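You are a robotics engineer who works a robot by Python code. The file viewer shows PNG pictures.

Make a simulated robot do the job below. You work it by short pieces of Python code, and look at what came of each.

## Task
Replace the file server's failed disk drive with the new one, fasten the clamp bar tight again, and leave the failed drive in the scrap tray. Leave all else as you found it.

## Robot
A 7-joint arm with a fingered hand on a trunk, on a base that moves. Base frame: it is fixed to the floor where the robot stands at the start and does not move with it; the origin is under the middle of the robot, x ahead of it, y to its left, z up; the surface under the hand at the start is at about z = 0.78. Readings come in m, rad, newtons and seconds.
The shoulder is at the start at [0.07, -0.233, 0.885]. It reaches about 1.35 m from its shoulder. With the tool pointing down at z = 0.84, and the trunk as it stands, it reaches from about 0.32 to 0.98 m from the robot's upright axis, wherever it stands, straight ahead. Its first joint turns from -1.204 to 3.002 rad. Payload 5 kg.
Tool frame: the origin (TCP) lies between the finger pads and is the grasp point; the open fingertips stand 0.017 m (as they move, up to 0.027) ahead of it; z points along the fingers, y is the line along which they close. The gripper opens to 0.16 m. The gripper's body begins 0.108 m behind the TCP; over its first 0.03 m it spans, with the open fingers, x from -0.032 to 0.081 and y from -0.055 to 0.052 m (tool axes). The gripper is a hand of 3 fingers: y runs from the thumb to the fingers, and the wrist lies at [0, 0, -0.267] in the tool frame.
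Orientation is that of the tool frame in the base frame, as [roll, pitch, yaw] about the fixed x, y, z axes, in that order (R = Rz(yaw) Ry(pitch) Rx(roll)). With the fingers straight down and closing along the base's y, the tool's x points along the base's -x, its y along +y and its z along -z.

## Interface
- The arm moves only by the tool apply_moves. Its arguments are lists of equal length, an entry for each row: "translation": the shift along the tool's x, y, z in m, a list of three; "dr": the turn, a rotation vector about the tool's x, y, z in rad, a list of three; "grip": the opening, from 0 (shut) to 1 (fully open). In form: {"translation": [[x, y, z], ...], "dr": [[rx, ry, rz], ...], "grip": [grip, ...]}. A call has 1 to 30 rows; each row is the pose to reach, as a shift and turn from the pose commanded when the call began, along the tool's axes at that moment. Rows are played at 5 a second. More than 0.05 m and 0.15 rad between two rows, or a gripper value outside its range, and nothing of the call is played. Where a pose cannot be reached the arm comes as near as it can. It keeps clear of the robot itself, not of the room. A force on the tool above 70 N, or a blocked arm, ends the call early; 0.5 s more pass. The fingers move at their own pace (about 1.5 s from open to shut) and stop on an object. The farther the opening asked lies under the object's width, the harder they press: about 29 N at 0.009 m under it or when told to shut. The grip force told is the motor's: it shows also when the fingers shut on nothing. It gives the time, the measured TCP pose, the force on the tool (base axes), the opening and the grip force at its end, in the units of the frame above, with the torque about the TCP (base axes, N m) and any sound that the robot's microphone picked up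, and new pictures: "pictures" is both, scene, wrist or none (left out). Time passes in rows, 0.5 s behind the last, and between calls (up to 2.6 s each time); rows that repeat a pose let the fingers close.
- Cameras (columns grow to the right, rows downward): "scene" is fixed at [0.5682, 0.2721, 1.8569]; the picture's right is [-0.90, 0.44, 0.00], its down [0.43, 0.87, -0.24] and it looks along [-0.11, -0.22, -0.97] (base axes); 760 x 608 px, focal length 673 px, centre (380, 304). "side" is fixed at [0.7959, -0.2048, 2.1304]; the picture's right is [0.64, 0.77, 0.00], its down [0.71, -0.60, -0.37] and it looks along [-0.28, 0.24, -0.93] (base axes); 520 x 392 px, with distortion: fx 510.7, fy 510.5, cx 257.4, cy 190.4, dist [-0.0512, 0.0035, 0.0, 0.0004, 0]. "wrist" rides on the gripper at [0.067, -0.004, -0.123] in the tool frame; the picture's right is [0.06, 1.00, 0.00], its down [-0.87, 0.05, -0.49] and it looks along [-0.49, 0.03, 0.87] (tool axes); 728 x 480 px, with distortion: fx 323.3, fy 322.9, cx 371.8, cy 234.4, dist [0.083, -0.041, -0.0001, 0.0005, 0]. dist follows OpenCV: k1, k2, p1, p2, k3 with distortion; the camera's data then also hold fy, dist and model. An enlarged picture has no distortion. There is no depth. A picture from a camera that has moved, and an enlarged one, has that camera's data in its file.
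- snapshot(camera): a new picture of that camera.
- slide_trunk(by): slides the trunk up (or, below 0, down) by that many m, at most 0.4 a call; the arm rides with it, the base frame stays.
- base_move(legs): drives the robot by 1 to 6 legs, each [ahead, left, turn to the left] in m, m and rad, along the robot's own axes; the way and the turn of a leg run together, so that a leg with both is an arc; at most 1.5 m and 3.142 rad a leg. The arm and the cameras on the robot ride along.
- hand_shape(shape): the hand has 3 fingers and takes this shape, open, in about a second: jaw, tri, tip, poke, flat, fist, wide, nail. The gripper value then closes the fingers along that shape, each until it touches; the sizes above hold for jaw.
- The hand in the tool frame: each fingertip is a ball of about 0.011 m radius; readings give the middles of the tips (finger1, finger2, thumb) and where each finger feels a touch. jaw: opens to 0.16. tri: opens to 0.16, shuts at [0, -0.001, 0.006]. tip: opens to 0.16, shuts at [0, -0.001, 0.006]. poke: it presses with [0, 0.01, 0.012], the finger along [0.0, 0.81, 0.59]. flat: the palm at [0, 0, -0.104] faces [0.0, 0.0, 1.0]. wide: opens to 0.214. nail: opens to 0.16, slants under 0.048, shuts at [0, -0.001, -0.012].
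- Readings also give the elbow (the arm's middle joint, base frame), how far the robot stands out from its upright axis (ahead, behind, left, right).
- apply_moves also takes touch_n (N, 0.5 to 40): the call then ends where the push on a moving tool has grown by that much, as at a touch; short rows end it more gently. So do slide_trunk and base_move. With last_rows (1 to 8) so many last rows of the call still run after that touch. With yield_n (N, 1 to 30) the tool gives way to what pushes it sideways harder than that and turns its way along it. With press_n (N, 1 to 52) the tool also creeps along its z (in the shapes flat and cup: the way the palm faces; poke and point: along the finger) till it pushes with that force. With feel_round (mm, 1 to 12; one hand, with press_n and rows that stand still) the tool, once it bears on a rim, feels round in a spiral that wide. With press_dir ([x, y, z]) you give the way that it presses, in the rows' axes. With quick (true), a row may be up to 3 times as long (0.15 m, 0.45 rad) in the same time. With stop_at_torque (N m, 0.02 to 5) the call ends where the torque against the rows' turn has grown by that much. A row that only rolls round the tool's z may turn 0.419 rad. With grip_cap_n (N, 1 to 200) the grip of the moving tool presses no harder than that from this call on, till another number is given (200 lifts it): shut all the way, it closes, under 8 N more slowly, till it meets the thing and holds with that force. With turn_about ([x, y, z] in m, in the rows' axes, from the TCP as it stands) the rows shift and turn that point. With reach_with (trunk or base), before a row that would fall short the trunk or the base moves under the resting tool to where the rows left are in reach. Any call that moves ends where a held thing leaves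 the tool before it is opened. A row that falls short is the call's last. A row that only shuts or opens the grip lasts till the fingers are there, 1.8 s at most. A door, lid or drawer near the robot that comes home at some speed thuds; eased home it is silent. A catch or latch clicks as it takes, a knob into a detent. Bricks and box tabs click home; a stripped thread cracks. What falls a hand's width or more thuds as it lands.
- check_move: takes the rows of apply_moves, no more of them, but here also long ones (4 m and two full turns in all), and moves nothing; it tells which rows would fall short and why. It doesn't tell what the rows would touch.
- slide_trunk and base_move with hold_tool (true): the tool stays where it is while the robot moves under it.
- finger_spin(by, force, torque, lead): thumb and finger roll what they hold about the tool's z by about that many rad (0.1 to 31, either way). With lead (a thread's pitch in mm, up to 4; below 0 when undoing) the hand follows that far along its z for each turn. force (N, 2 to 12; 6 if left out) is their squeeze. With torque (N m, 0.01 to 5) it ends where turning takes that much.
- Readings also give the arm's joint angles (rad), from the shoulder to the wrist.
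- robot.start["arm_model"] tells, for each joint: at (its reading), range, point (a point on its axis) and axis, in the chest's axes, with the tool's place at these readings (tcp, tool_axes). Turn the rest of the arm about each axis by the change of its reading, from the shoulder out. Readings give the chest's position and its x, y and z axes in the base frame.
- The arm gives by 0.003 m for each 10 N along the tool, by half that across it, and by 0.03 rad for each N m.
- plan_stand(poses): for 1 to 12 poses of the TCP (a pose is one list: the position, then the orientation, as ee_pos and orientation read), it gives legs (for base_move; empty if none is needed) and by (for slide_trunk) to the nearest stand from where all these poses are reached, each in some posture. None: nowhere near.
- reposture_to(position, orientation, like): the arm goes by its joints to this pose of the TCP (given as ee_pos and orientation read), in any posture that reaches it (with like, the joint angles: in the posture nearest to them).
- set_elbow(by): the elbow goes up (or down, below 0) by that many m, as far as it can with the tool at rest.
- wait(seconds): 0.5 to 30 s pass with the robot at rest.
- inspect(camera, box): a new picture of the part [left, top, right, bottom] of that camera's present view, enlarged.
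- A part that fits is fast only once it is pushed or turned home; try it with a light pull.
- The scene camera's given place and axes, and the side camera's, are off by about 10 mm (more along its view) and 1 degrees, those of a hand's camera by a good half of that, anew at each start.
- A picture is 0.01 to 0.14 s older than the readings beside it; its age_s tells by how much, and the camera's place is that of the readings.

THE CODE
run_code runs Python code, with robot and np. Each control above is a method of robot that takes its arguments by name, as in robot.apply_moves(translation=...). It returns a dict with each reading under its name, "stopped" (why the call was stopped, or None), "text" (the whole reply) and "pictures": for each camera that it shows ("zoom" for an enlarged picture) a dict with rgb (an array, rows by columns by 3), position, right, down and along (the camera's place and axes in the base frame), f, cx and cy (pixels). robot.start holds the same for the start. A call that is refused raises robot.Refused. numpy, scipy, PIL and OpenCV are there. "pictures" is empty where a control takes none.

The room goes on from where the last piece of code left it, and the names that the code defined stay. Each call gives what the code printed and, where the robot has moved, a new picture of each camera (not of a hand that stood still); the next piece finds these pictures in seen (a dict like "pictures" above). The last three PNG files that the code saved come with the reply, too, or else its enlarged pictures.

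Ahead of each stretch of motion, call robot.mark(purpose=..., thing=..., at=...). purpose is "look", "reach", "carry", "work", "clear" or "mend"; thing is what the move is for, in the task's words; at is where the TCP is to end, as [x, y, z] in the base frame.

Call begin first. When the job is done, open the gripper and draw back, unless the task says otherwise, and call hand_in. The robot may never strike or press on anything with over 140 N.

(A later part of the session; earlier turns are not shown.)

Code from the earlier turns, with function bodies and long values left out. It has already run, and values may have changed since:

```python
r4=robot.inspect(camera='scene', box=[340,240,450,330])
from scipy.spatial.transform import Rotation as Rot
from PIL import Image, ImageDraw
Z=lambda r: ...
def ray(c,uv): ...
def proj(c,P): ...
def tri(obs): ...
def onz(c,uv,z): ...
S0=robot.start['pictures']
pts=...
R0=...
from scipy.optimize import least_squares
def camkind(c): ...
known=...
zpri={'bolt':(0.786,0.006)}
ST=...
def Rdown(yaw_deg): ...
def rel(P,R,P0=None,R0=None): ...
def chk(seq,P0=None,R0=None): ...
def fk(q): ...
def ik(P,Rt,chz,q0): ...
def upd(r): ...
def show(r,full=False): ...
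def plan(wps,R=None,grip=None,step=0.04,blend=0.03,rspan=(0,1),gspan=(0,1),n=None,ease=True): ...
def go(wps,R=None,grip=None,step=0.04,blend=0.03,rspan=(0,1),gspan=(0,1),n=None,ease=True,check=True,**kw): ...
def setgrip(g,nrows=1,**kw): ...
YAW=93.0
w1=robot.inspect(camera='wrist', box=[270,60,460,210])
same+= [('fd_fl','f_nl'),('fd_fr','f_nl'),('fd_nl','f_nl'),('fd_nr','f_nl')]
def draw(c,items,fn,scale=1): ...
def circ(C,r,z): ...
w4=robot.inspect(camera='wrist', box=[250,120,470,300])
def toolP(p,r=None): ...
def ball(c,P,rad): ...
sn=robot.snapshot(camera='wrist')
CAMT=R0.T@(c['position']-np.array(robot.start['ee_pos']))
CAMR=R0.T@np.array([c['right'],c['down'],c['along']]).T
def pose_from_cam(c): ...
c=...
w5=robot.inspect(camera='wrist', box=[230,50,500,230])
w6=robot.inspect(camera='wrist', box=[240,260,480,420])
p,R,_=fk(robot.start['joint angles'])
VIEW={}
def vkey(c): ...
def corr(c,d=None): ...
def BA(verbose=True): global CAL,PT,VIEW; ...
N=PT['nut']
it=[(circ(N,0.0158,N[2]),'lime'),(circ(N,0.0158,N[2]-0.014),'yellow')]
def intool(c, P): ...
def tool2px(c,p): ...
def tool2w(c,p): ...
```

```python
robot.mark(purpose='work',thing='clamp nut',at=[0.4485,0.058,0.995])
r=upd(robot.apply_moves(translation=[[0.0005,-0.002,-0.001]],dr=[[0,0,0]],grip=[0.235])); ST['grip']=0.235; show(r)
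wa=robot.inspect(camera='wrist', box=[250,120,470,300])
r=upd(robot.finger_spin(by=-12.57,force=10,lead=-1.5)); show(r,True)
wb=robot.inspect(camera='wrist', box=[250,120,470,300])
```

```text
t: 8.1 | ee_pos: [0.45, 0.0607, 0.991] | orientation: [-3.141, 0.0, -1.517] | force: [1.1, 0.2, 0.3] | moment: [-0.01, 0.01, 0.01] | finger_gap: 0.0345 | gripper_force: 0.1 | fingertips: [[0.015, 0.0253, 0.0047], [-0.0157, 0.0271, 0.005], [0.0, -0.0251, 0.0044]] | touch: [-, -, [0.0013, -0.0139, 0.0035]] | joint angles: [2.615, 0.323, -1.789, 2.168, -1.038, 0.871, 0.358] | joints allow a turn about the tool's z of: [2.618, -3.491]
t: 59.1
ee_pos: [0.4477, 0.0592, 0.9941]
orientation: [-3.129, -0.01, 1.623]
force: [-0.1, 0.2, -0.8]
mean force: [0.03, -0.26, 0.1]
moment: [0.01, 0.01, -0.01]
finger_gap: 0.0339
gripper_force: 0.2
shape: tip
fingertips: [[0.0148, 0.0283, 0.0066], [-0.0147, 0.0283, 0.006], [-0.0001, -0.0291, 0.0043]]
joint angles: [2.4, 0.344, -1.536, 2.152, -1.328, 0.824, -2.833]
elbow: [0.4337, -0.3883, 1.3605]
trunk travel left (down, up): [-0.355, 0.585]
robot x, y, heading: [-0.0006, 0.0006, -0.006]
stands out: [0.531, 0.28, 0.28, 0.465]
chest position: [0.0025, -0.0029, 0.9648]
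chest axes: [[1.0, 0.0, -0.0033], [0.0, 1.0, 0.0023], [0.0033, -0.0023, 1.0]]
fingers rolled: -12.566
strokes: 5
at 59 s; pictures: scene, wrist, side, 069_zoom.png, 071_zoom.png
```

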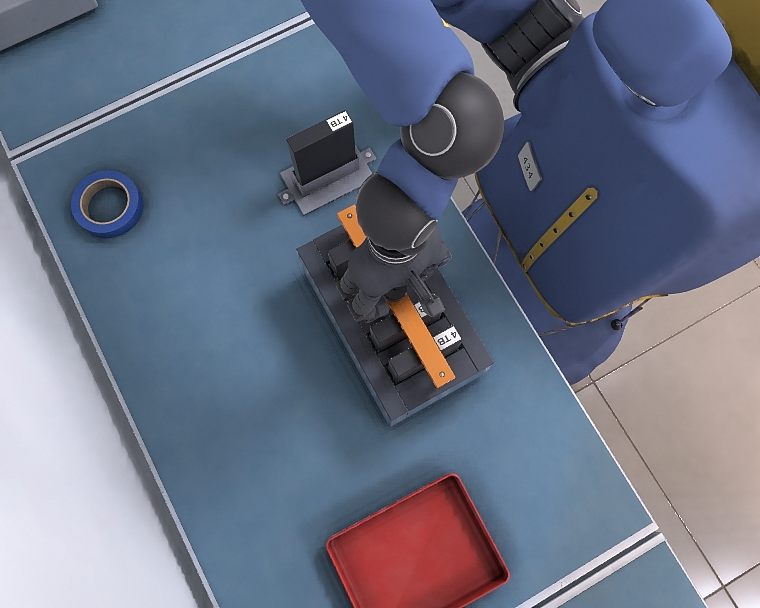

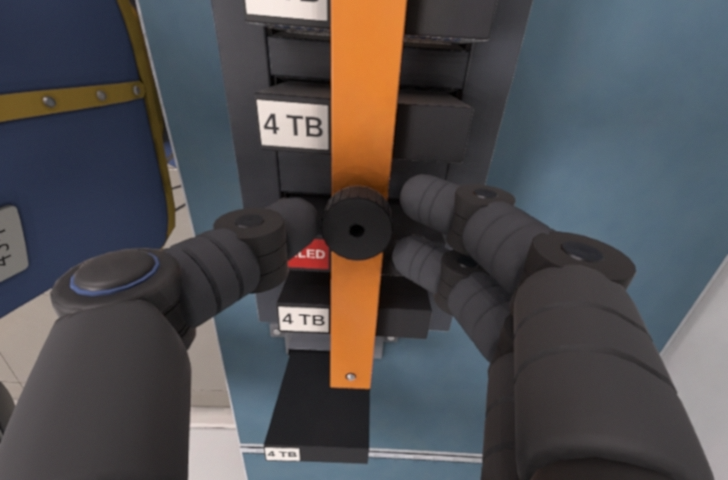

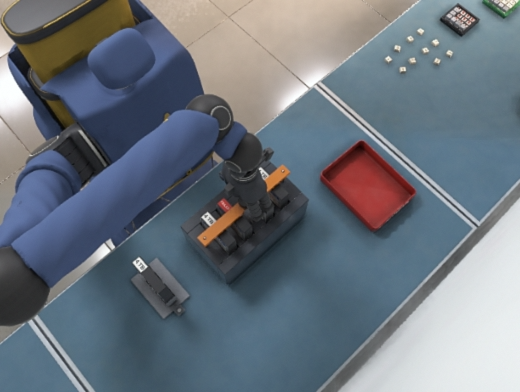

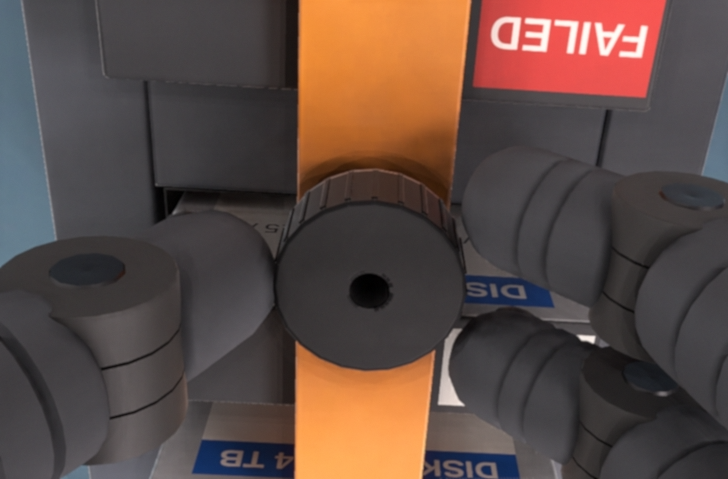

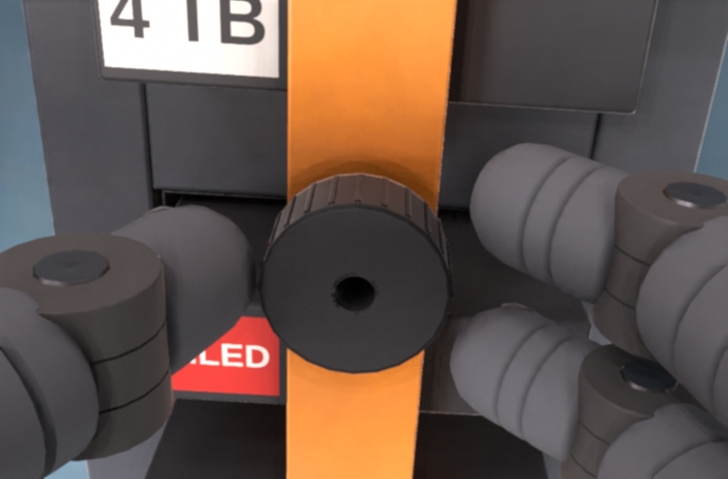

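```python
w7=robot.inspect(camera='wrist', box=[250,290,450,470])
w8=robot.inspect(camera='wrist', box=[230,0,510,180])
s3=robot.inspect(camera='scene', box=[340,240,450,330])
for w in (w7,w8,wb):
    c=corr(Z(w)); print({n:proj(c,PT[n]).round(0).tolist() for n in PT if 0<proj(c,PT[n])[0]<728 and 0<proj(c,PT[n])[1]<480})
```

```text
{'pinA': [374.0, 235.0], 'box_nl': [124.0, 84.0], 'new_nl': [144.0, 453.0], 'new_nr': [137.0, 416.0], 'new_fl': [415.0, 464.0], 'new_fr': [419.0, 426.0], 'bolt': [479.0, 132.0], 'barA_n': [318.0, 259.0], 'barA_f': [424.0, 264.0]}
{}
{'nut': [368.0, 283.0], 'f_nl': [145.0, 384.0], 'f_nr': [137.0, 306.0], 'fd_fl': [583.0, 417.0], 'fd_fr': [603.0, 322.0], 'fd_nl': [140.0, 392.0], 'fd_nr': [130.0, 295.0]}
at 59 s; pictures: 073_zoom.png, 074_zoom.png, 075_zoom.png
```

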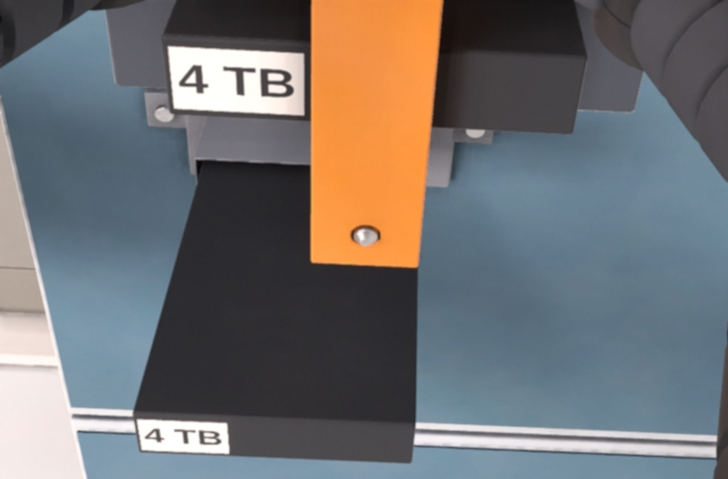

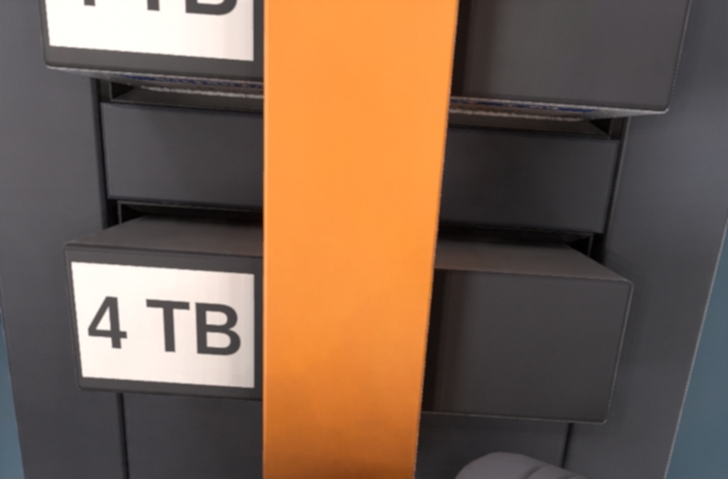

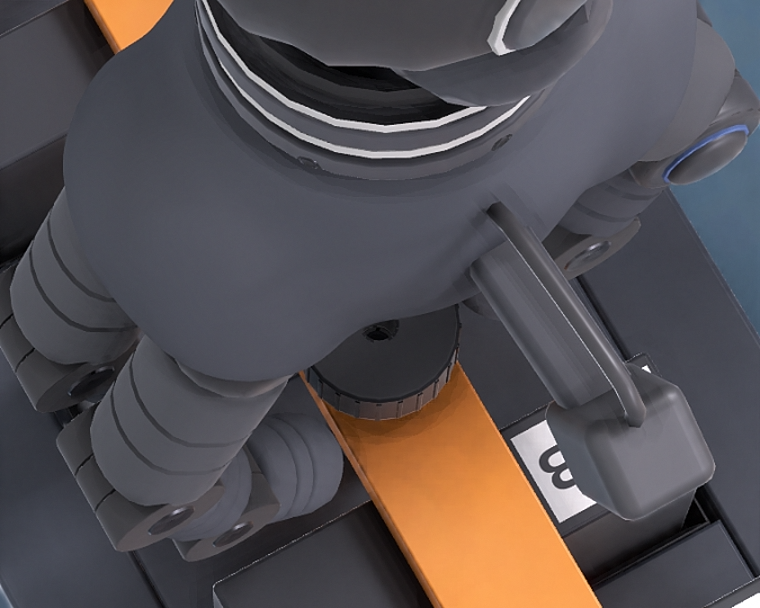

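```python
for n,uv in {'pinA':(366,236),'box_nl':(116,85),'new_nl':(138,453),'new_nr':(135,418),'new_fl':(411,462),'new_fr':(415,423),'bolt':(475,131),'barA_n':(311,262),'barA_f':(418,266)}.items(): pts[n].append((Z(w7),uv))
pts['d4_nr'].append((Z(w8),(46,-200))) if False else None
BA()
a=Z(r4)['rgb'][370:440,300:460]; b=Z(s3)['rgb'][370:440,300:460]
Image.fromarray(np.hstack([a,b])).resize((1280,280),Image.LANCZOS).save('a.png')
def edge(im,col):
    v=im[405:435,col-2:col+3,0].astype(float).mean(1)-im[405:435,col-2:col+3,2].astype(float).mean(1); t=(v[-6:].mean()*0.4+v[:3].mean()*0.6); i=np.argmax(v>t); return 405+i-1+(t-v[i-1])/(v[i]-v[i-1])
print([round(edge(Z(r4)['rgb'],c)-edge(Z(s3)['rgb'],c),2) for c in range(360,405,5)])
N=PT['nut']; c=corr(Z(r4)); print(proj(c,N)-proj(c,N+[0,0,0.001]))
c=corr(Z(wb)); o,d=ray(c,(354,292)); t=((N[:2]-o[:2])@d[:2])/(d[:2]@d[:2]); print('nut top now',o+t*d)
```

```text
resid barB_n wrist [-1.5641  3.3328]
cost 34.4053312997143
{'scene': array([-0.0072, -0.0025,  0.0055,  0.0057,  0.0013, -0.0038]), 'side': array([ 0.0009, -0.0044,  0.0031,  0.005 ,  0.0063, -0.0021]), 'wrist': array([ 0.0043, -0.0001, -0.0026, -0.0003,  0.0074,  0.0031])}
{(np.float64(0.344), np.float64(0.2461), np.float64(1.2244)): array([-0.0006,  0.0002, -0.0008,  0.0002, -0.0004,  0.0005]), (np.float64(0.4419), np.float64(0.1225), np.float64(1.1178)): array([ 0.0004, -0.0002,  0.0003, -0.0002,  0.0005,  0.0012]), (np.float64(0.454), np.float64(-0.0119), np.float64(1.183)): array([-0.0002,  0.001 ,  0.0005, -0.0006, -0.0004, -0.0012]), (np.float64(0.4544), np.float64(-0.0064), np.float64(1.1138)): array([ 0.0007, -0.001 , -0.    ,  0.0005,  0.0009, -0.0001])}
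pinA [ 0.4541 -0.0699  0.9696] [0.0009 0.0013 0.0031]
pinB [0.441  0.1849 0.9697] [0.0007 0.0007 0.0031]
nut [0.4475 0.0578 0.9923] [0.0006 0.0008 0.003 ]
f_nl [0.4012 0.0095 0.9592] [0.0008 0.0009 0.0031]
f_nr [0.4001 0.0295 0.9594] [0.0008 0.0009 0.0031]
d4_nr [0.3937 0.1531 0.9593] [0.0007 0.0007 0.0031]
box_nr [0.3561 0.197  0.9054] [0.0009 0.0008 0.0033]
box_fr [0.5239 0.2055 0.9055] [0.0008 0.0009 0.0033]
box_nl [ 0.3715 -0.0899  0.9054] [0.0012 0.0014 0.0033]
new_nl [ 0.3824 -0.2381  0.9393] [0.0016 0.002  0.0032]
new_nr [ 0.3814 -0.2143  0.9397] [0.0015 0.0019 0.0032]
new_fl [ 0.4825 -0.233   0.9391] [0.0015 0.0019 0.0032]
new_fr [ 0.4812 -0.2081  0.939 ] [0.0014 0.0018 0.0032]
bolt [ 0.5121 -0.2191  0.7868] [0.0016 0.0021 0.0039]
tray_nl [0.4701 0.3124 0.8209] [0.0012 0.0014 0.004 ]
tray_nr [0.4682 0.474  0.8209] [0.0017 0.0022 0.004 ]
tray_fl [0.68   0.3158 0.821 ] [0.0018 0.0017 0.004 ]
tray_fr [0.6774 0.479  0.8209] [0.0023 0.0026 0.004 ]
barB_n [0.4263 0.1969 0.9685] [0.0007 0.0007 0.0031]
barB_f [0.4542 0.1979 0.9689] [0.0007 0.0007 0.0031]
barA_n [ 0.4407 -0.0824  0.9687] [0.001  0.0013 0.0031]
barA_f [ 0.4683 -0.0809  0.9689] [0.001  0.0013 0.0031]
fd_fl [0.5003 0.0121 0.9591] [0.0008 0.0009 0.0031]
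fd_fr [0.4992 0.0372 0.9591] [0.0007 0.0008 0.0031]
fd_nl [0.3999 0.0069 0.9587] [0.0008 0.001  0.0031]
fd_nr [0.3986 0.032  0.9593] [0.0008 0.0009 0.0031]
[np.float64(2.76), np.float64(2.77), np.float64(2.52), np.float64(2.25), np.float64(2.15), np.float64(2.3), np.float64(2.55), np.float64(2.35), np.float64(2.65)]
[-0.1198  1.3799]
nut top now [0.4471 0.0578 0.995 ]
at 59 s; pictures: a.png
```

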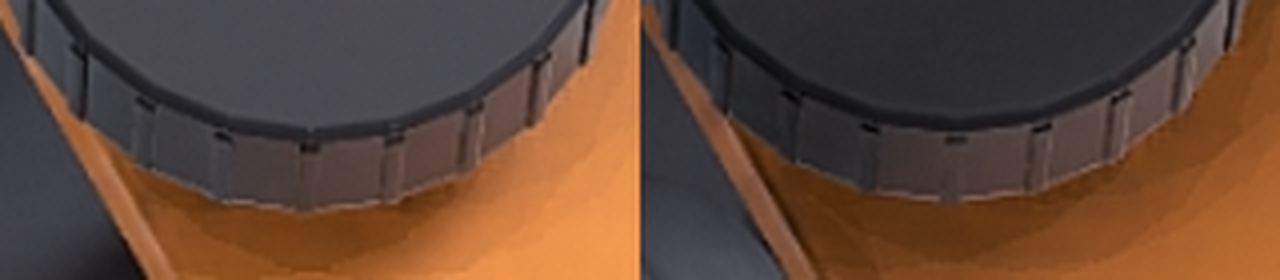

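```python
robot.mark(purpose='work',thing='clamp nut',at=[0.4475,0.058,1.0])
r=upd(robot.finger_spin(by=-31,force=8,lead=-1.0)); show(r,True)
wc=robot.inspect(camera='wrist', box=[250,120,470,300])
s4=robot.inspect(camera='scene', box=[340,240,450,330])
```

```text
t: 122.6
ee_pos: [0.4459, 0.0581, 1.0]
orientation: [-3.123, -0.011, 1.451]
force: [1.4, -0.7, 0.2]
moment: [0.0, 0.0, -0.02]
finger_gap: 0.0178
gripper_force: 8.1
shape: tip
fingertips: [[0.0149, 0.0197, 0.0063], [-0.0148, 0.0183, 0.0076], [0.0008, -0.0213, 0.0052]]
touch: [[0.0095, 0.0141, 0.0063], [-0.0089, 0.0142, 0.0068], [-0.0013, -0.0132, 0.0053]]
joint angles: [2.45, 0.347, -1.588, 2.149, -1.269, 0.85, -2.658]
elbow: [0.4133, -0.3875, 1.3835]
trunk travel left (down, up): [-0.356, 0.584]
robot x, y, heading: [-0.0006, 0.0006, -0.006]
stands out: [0.52, 0.28, 0.28, 0.465]
chest position: [0.003, -0.003, 0.9658]
chest axes: [[1.0, 0.0, -0.0033], [0.0, 1.0, 0.0024], [0.0033, -0.0024, 1.0]]
fingers rolled: -12.392
strokes: 7
stopped: it has come off its thread and is still held
at 123 s; pictures: scene, wrist, side, 077_zoom.png, 078_zoom.png
```

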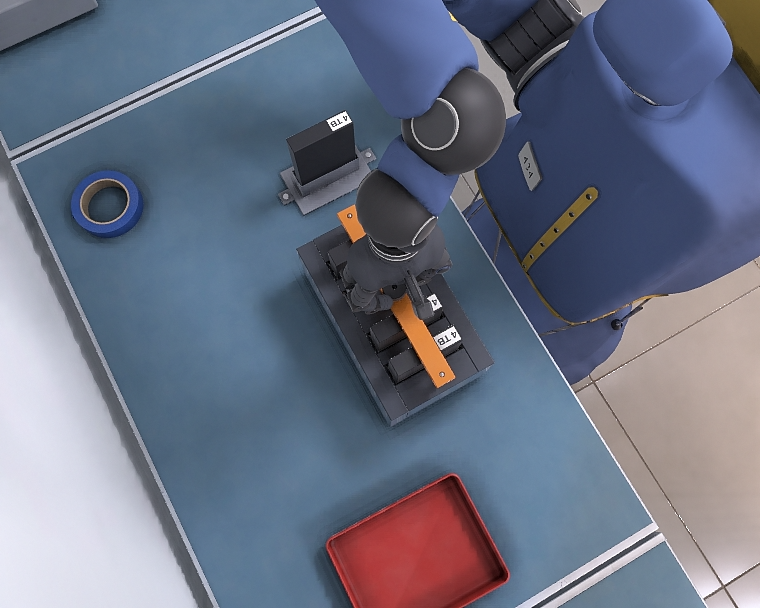

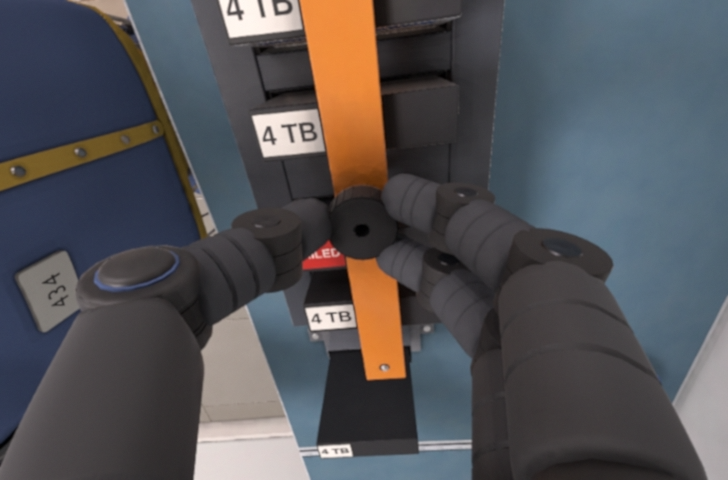

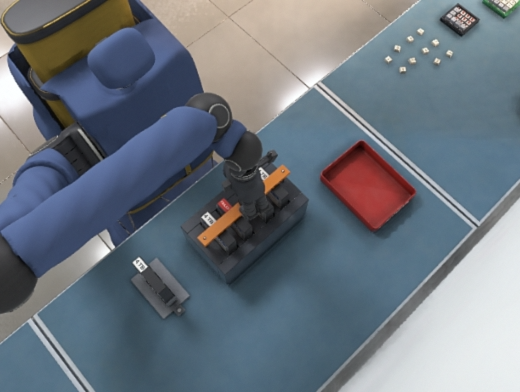

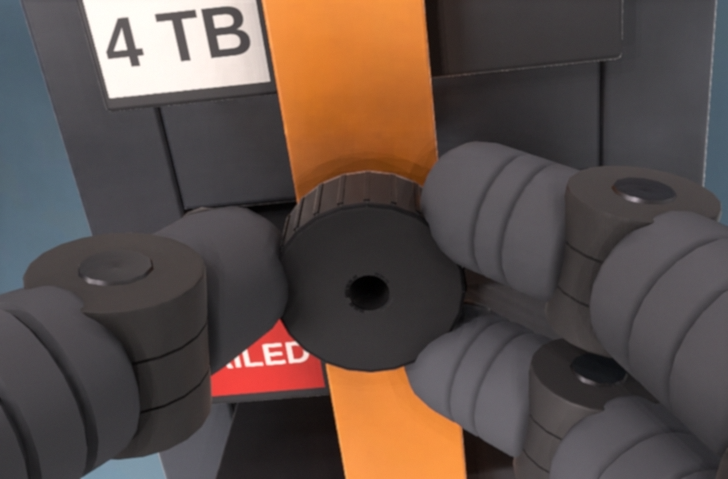

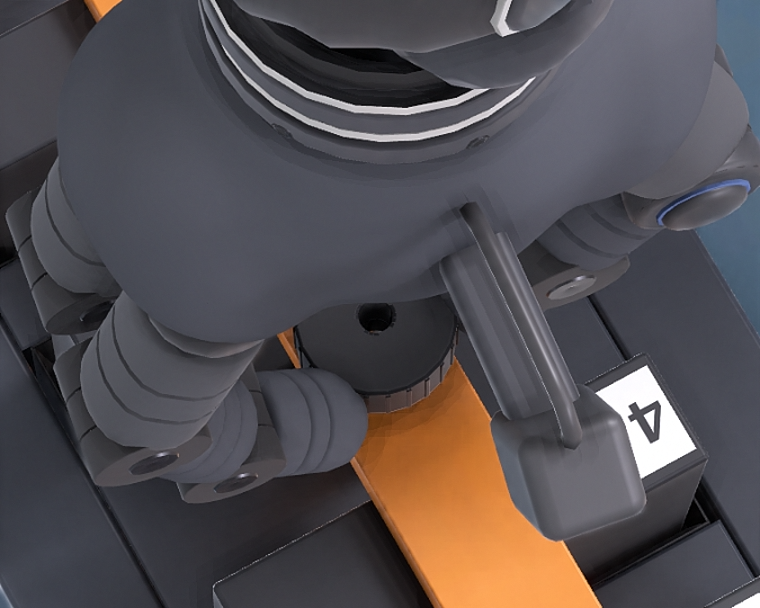

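```python
NUT_OFF=(ST['cmdP'].copy(),ST['cmdR'])
ST['grip']=0.0
P=ST['cmdP']
robot.mark(purpose='carry',thing='clamp nut',at=[0.63,-0.16,0.803])
up=ST['cmdR'].apply([0,0,-0.03])
r=go([P+up],grip=0.0,n=4,grip_cap_n=10)
assert r['stopped'] is None and r['finger_gap']>0.012
r=go([[0.55,0.0,1.035],[0.63,-0.15,0.98],[0.63,-0.16,0.825]],R=Rdown(YAW),grip=0.0,blend=0.06,rspan=(0,0.95))
wd=robot.inspect(camera='wrist', box=[250,120,470,300])
s5=robot.inspect(camera='scene', box=[340,240,450,330])
s6=robot.inspect(camera='side', box=[205,160,285,230])
```

```text
t: 123.8 | ee_pos: [0.4459, 0.0581, 1.0314] | orientation: [-3.123, -0.011, 1.451] | force: [0.3, -0.1, -0.9] | moment: [-0.02, -0.02, -0.01] | finger_gap: 0.0184 | gripper_force: 10.4 | fingertips: [[0.0149, 0.0197, 0.0063], [-0.0148, 0.0183, 0.0076], [0.0008, -0.0213, 0.0052]] | touch: [[0.0101, 0.0135, 0.0059], [-0.0087, 0.0137, 0.0055], [-0.0023, -0.0132, 0.0048]] | joint angles: [2.557, 0.347, -1.669, 2.112, -1.203, 0.923, -2.688] | joints allow a turn about the tool's z of: [5.585, -0.349]
t: 129.0 | ee_pos: [0.6327, -0.1593, 0.8246] | orientation: [3.141, -0.004, -1.516] | force: [-0.5, 0.1, -1.1] | moment: [0.0, -0.02, 0.01] | finger_gap: 0.0181 | gripper_force: 9.9 | fingertips: [[0.0149, 0.0197, 0.0063], [-0.0145, 0.0187, 0.0058], [0.0008, -0.0213, 0.0052]] | touch: [[0.0101, 0.014, 0.006], [-0.0088, 0.0139, 0.0055], [-0.0004, -0.0133, 0.0057]] | joint angles: [2.363, 0.6, -2.117, 2.117, -1.199, 0.511, -0.19] | joints allow a turn about the tool's z of: [3.142, -2.793]
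at 129 s; pictures: scene, wrist, side, 084_zoom.png, 085_zoom.png, 086_zoom.png
```

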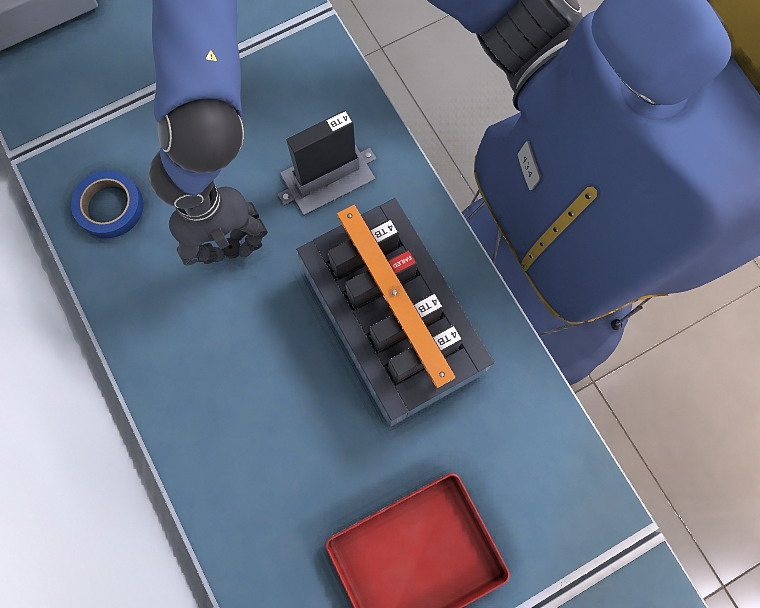

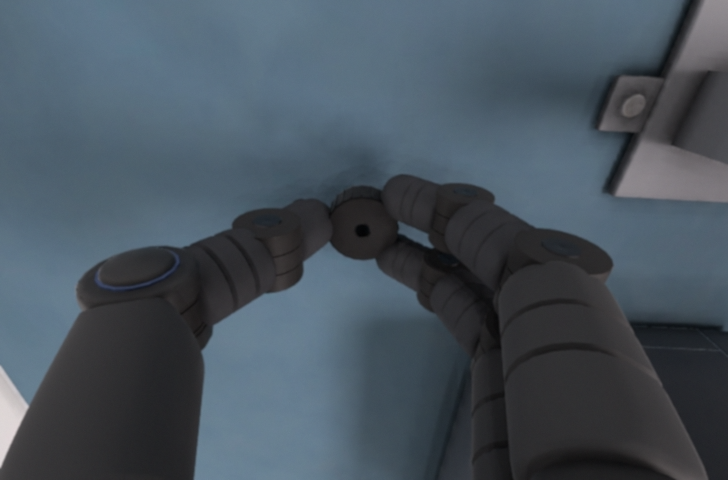

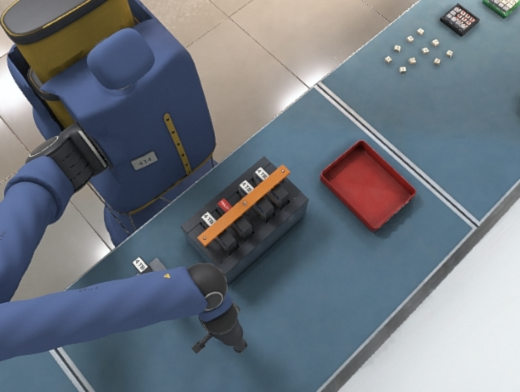

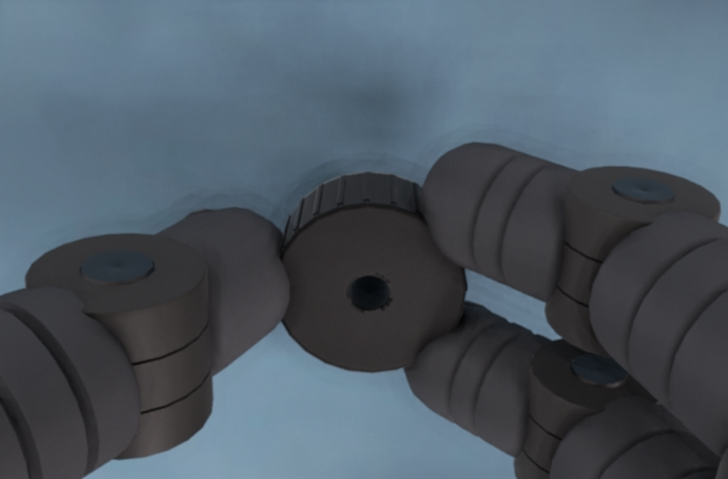

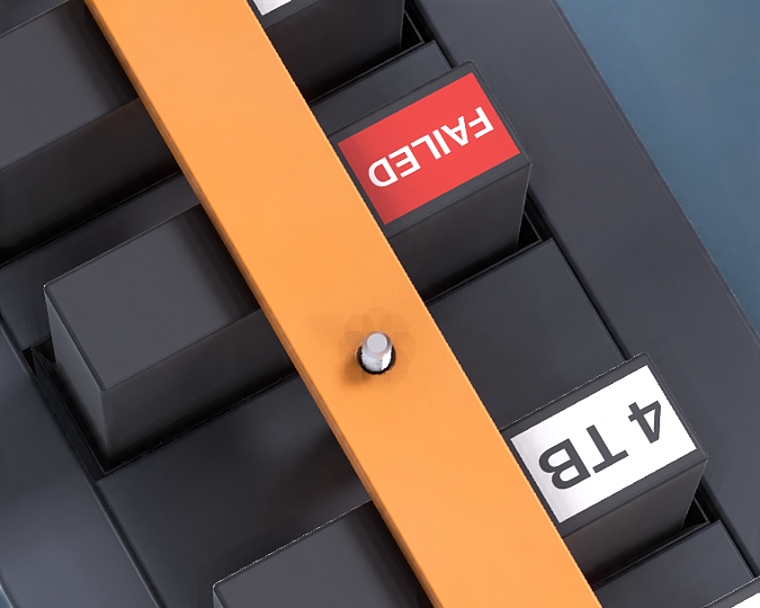

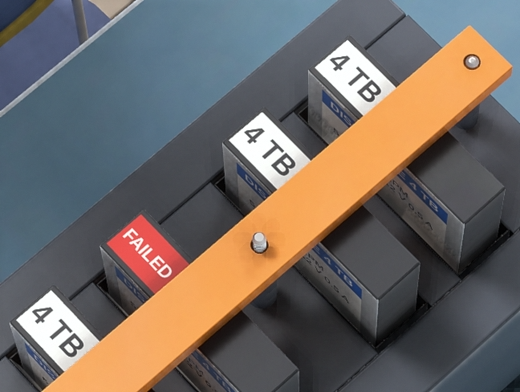

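```python
P=ST['cmdP']
r=go([[P[0],P[1],0.794]],grip=0.0,step=0.003,ease=False,touch_n=2.5,pictures='wrist')
we=robot.inspect(camera='wrist', box=[250,120,470,300])
print(pose_from_cam(Z(we))[0])
```

```text
t: 131.4 | ee_pos: [0.6302, -0.1609, 0.8037] | orientation: [3.141, -0.002, -1.516] | force: [-0.3, -0.6, 0.4] | moment: [0.01, -0.05, 0.0] | finger_gap: 0.0186 | gripper_force: 10.1 | fingertips: [[0.0146, 0.019, 0.006], [-0.0145, 0.0187, 0.0058], [0.0008, -0.0213, 0.0052]] | touch: [[0.009, 0.0132, 0.0065], [-0.0086, 0.0134, 0.0059], [-0.0008, -0.0127, 0.0049]] | joint angles: [2.334, 0.607, -2.119, 2.135, -1.189, 0.473, -0.18] | joints allow a turn about the tool's z of: [3.142, -2.793] | stopped in row 10: the force on the tool changed by as much as was asked; the commanded pose now lies on the row's line, as far along as the tool got
[ 0.6302 -0.163   0.8051]
at 131 s; pictures: scene, wrist, side, 090_zoom.png
```

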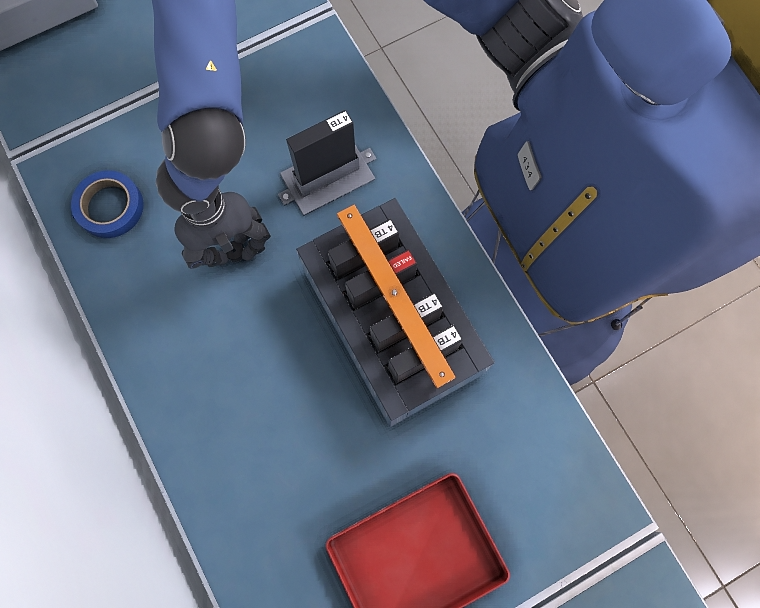

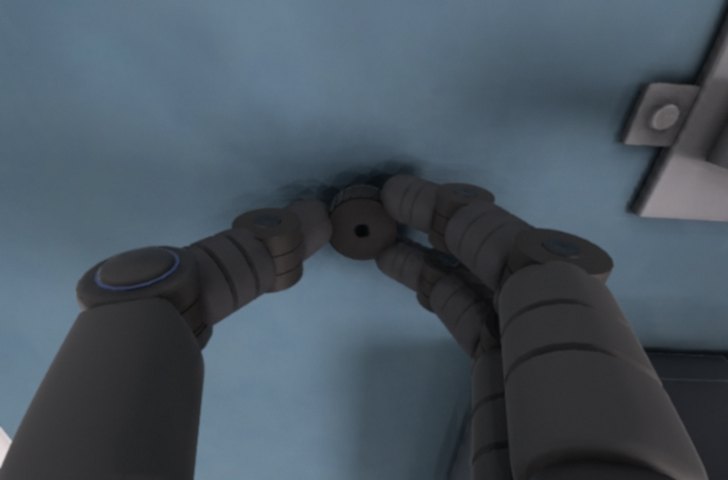

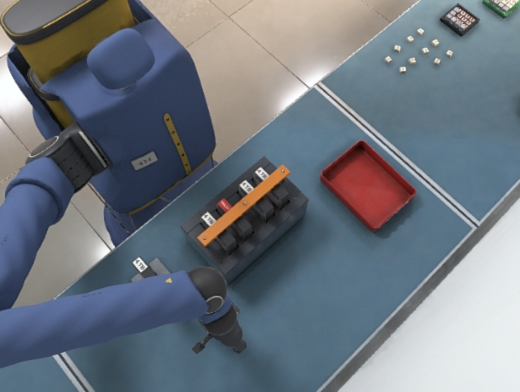

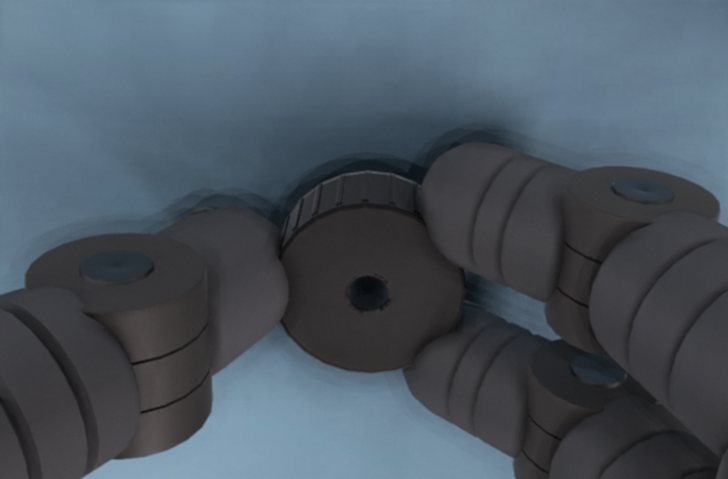

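```python
NUT_SET=(ST['cmdP'].copy(),ST['cmdR'])
print('held nut in tool:',[ (z,np.round(least_squares(lambda p:tool2px(Z(we),[p[0],p[1],z])-(368,293),[0,0]).x,4)) for z in (-0.004,-0.002,0)])
robot.mark(purpose='clear',thing='clamp nut',at=[0.63,-0.16,0.84])
r=setgrip(0.30)
robot.mark(purpose='reach',thing='clamp bar',at=[0.4475,0.0578,1.0])
P=ST['cmdP']
r=go([[P[0],P[1],0.90],[0.58,-0.07,1.02],[0.4475,0.0578,1.035],[0.4475,0.0578,1.0]],R=Rdown(YAW),grip=0.30,blend=[0.05,0.06,0.03])
w9=robot.inspect(camera='wrist', box=[230,60,500,300])
w10=robot.inspect(camera='wrist', box=[240,260,480,420])
s7=robot.inspect(camera='scene', box=[190,215,260,280])
for w in (w9,w10):
    c=corr(Z(w)); print({n:proj(c,PT[n]).round(0).tolist() for n in PT if 0<proj(c,PT[n])[0]<728 and 0<proj(c,PT[n])[1]<480})
```

```text
held nut in tool: [(-0.004, array([0.0019, 0.0014])), (-0.002, array([0.0008, 0.0014])), (0, array([-0.0003,  0.0014]))]
t: 132.7 | ee_pos: [0.6301, -0.1609, 0.8037] | orientation: [3.141, -0.002, -1.516] | force: [-0.6, -0.4, 0.1] | mean force: [-0.07, -0.11, 0.33] | moment: [0.0, -0.01, 0.01] | finger_gap: 0.0488 | gripper_force: 0.1 | fingertips: [[0.0145, 0.0342, 0.0055], [-0.015, 0.0333, 0.0061], [-0.0002, -0.0367, 0.0047]] | joint angles: [2.334, 0.607, -2.119, 2.135, -1.189, 0.473, -0.18] | joints allow a turn about the tool's z of: [3.142, -2.793]
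t: 135.7 | ee_pos: [0.4481, 0.06, 0.9988] | orientation: [3.141, -0.004, -1.516] | force: [-0.2, 0.1, 0.4] | moment: [0.02, -0.01, 0.04] | finger_gap: 0.0491 | gripper_force: 0.1 | fingertips: [[0.0145, 0.0342, 0.0055], [-0.0155, 0.0346, 0.0065], [-0.0002, -0.0367, 0.0047]] | joint angles: [2.55, 0.33, -1.7, 2.155, -1.15, 0.867, 0.33] | joints allow a turn about the tool's z of: [2.618, -3.491]
{'nut': [358.0, 315.0], 'f_nl': [572.0, 95.0], 'f_nr': [556.0, 178.0], 'fd_fl': [155.0, 54.0], 'fd_fr': [164.0, 163.0], 'fd_nl': [579.0, 84.0], 'fd_nr': [559.0, 188.0]}
{'pinB': [343.0, 321.0], 'd4_nr': [562.0, 204.0], 'box_nr': [628.0, 189.0], 'box_fr': [64.0, 165.0], 'tray_nl': [261.0, 224.0], 'tray_nr': [249.0, 455.0], 'barB_n': [399.0, 354.0], 'barB_f': [283.0, 351.0]}
at 136 s; pictures: scene, wrist, side, 095_zoom.png, 096_zoom.png, 097_zoom.png
```

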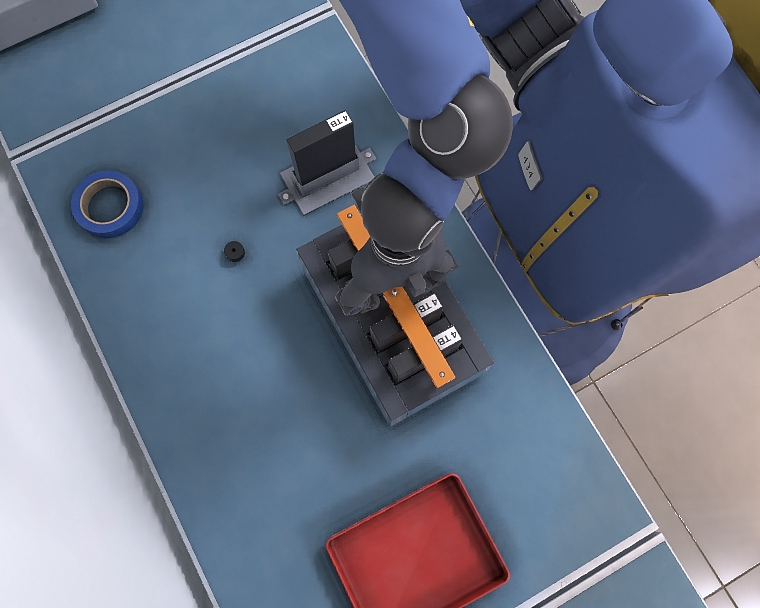

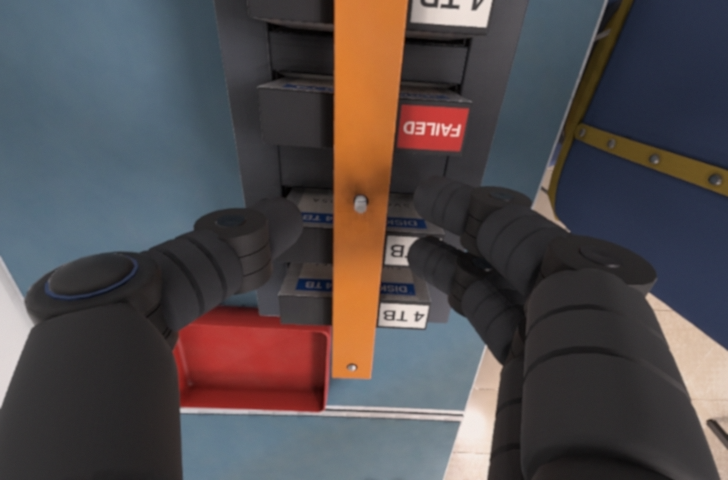

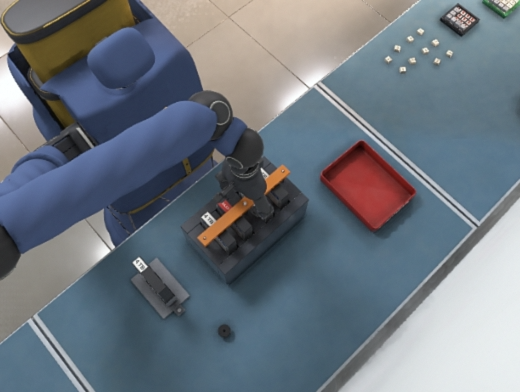

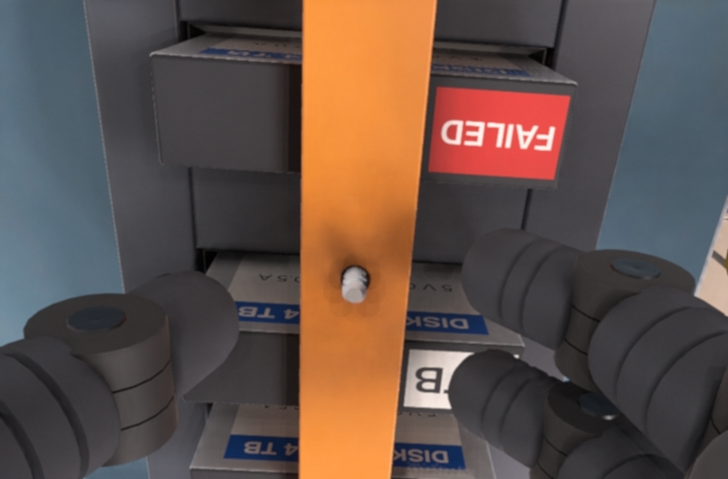

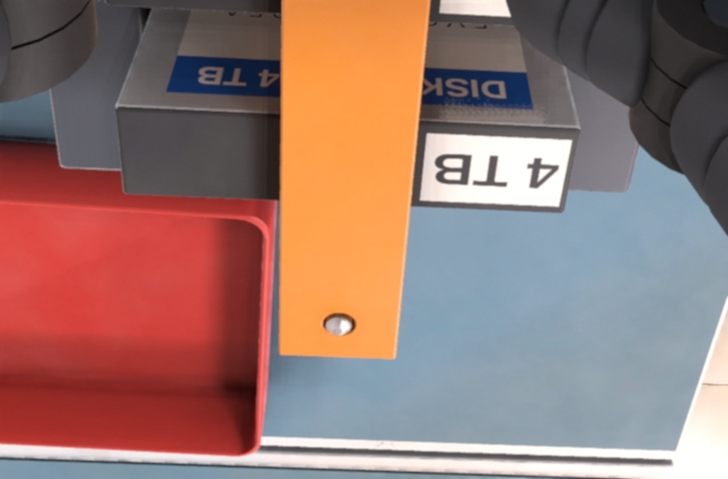

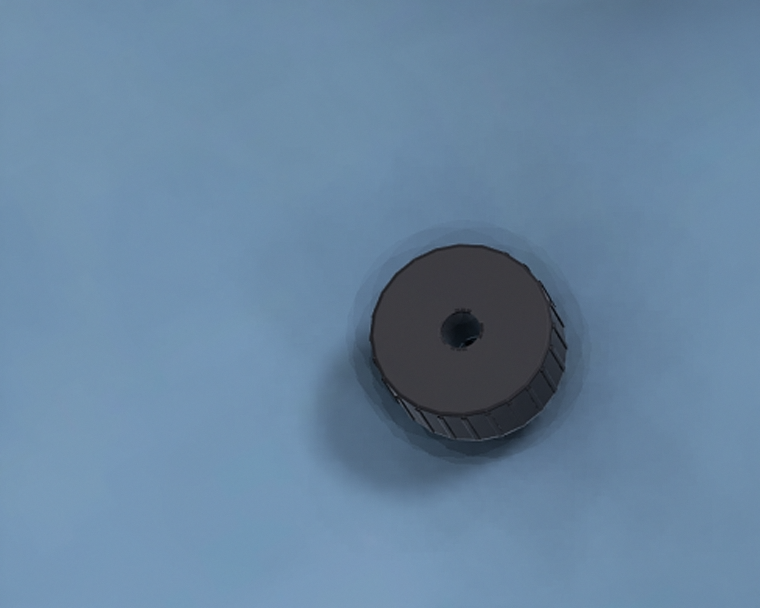

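```python
def pnp(obs):
    c0=obs[0][0]
    def f(v):
        res=[v/[.003,.003,.003,.003,.003,.003]]
        for c,uv,P in obs:
            if isinstance(P,str): P=PT[P]
            res.append((proj(corr(c,CAL['wrist']+v),P)-uv)/1.2)
        return np.concatenate(res)
    s=least_squares(f,np.zeros(6),x_scale=0.001); VIEW[vkey(c0)]=s.x; print('pnp',s.x,'rms',np.sqrt(np.mean(s.fun[6:]**2))*1.2)
def toolpose(c):
    o=tool2w(c,[0,0,0]); R=np.array([tool2w(c,e)-o for e in np.eye(3)]).T; return o,Rot.from_matrix(R)
def yawof(R):
    x=R.apply([1,0,0]); return np.degrees(np.arctan2(-x[1],-x[0]))
obs=[(Z(w9),uv,n) for n,uv in {'f_nl':(569,96),'f_nr':(554,179),'fd_fl':(151,54),'fd_fr':(160,163),'fd_nl':(577,84),'fd_nr':(557,189)}.items()]
obs+=[(Z(w10),uv,n) for n,uv in {'pinB':(339,324),'d4_nr':(560,207),'box_nr':(626,192),'box_fr':(60,168),'barB_n':(395,358),'barB_f':(279,354)}.items()]
pnp(obs)
o,R=toolpose(Z(w9)); print('tool',o,yawof(R),R.apply([0,0,1]))
c=corr(Z(w9))
PT['stud']=tri([(c,(354,293)),(corr(Z(s5)),(376,343)),(corr(Z(s6)),(259,237))])[0]; print('stud top',PT['stud'])
print('bar hole',onz(c,(355,279),0.9688))
print('d3 edge',onz(c,(240,332),0.9592),onz(c,(520,346),0.9592))
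print('fd edge',onz(c,(240,167),0.9592),onz(c,(520,187),0.9592))
for P in [PT['stud'],PT['pinA'],PT['pinB'],onz(c,(240,332),0.9592),onz(c,(520,346),0.9592),onz(c,(240,167),0.9592),onz(c,(520,187),0.9592)]: print(intool(Z(w9),P))
d=PT['pinB']-PT['pinA']; print('bar yaw',np.degrees(np.arctan2(d[1],d[0])),np.linalg.norm(d))
```

```text
pnp [ 0.0008 -0.      0.0008  0.0019  0.0001 -0.0004] rms 0.39974460515118654
tool [0.4481 0.0592 0.9995] 93.17725923228835 [ 0.0003 -0.0077 -1.    ]
stud top [0.4477 0.0577 0.98  ]
bar hole [0.4478 0.0587 0.9688]
d3 edge [0.4786 0.0829 0.9592] [0.3977 0.0784 0.9592]
fd edge [0.4794 0.0358 0.9592] [0.4081 0.0326 0.9592]
[0.0013 0.0005 0.0195]
[0.129  0.0012 0.0309]
[-0.1261  0.0001  0.0288]
[-0.0223 -0.0317  0.0401]
[-0.0223  0.0493  0.0401]
[ 0.0248 -0.0299  0.0405]
[0.024  0.0414 0.0405]
bar yaw 92.94218294822903 0.25508781648495044
at 136 s; pictures: none, as the robot has not moved
```

```python
def tmove(t,dr=(0,0,0),grip=None,n=1,**kw):
    g0=ST['grip']; g1=g0 if grip is None else grip
    u=np.arange(1,n+1)/n
    r=upd(robot.apply_moves(translation=[(np.array(t)*k).tolist() for k in u],dr=[(np.array(dr)*k).tolist() for k in u],grip=[float(g0+(g1-g0)*k) for k in u],**kw)); ST['grip']=g1; show(r); return r
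robot.mark(purpose='reach',thing='clamp bar',at=[0.4477,0.058,0.971])
r=tmove([0.0011,0.0003,0.0285],dr=[0,0,0.003],grip=0.26,n=5,touch_n=6)
wf=robot.inspect(camera='wrist', box=[230,60,500,300])
if r['stopped'] is None:
    r=setgrip(0.0,grip_cap_n=20)
wg=robot.inspect(camera='wrist', box=[230,60,500,300])
wh=robot.inspect(camera='wrist', box=[240,300,480,460])
```

```text
t: 137.2 | ee_pos: [0.4477, 0.057, 0.9706] | orientation: [3.139, -0.001, -1.526] | force: [-0.6, -0.8, 0.0] | moment: [0.03, 0.03, -0.03] | finger_gap: 0.0427 | gripper_force: 0.1 | fingertips: [[0.0151, 0.0312, 0.0066], [-0.014, 0.0306, 0.0058], [0.0006, -0.0321, 0.0048]] | joint angles: [2.51, 0.332, -1.7, 2.192, -1.134, 0.817, 0.37] | joints allow a turn about the tool's z of: [2.618, -3.491]
t: 138.5 | ee_pos: [0.4475, 0.0571, 0.971] | orientation: [3.139, -0.001, -1.526] | force: [0.1, 0.3, -0.1] | mean force: [-0.18, -0.07, 0.18] | moment: [0.02, 0.02, 0.02] | finger_gap: 0.0248 | gripper_force: 20.2 | fingertips: [[0.0144, 0.0237, 0.0054], [-0.0155, 0.0234, 0.0057], [-0.0005, -0.0227, 0.0045]] | touch: [[0.015, 0.0151, 0.0058], [-0.0156, 0.0151, 0.0061], [-0.0001, -0.0129, 0.0044]] | joint angles: [2.51, 0.332, -1.7, 2.192, -1.134, 0.817, 0.37] | joints allow a turn about the tool's z of: [2.618, -3.491]
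at 139 s; pictures: scene, wrist, side, 100_zoom.png, 102_zoom.png, 103_zoom.png
```

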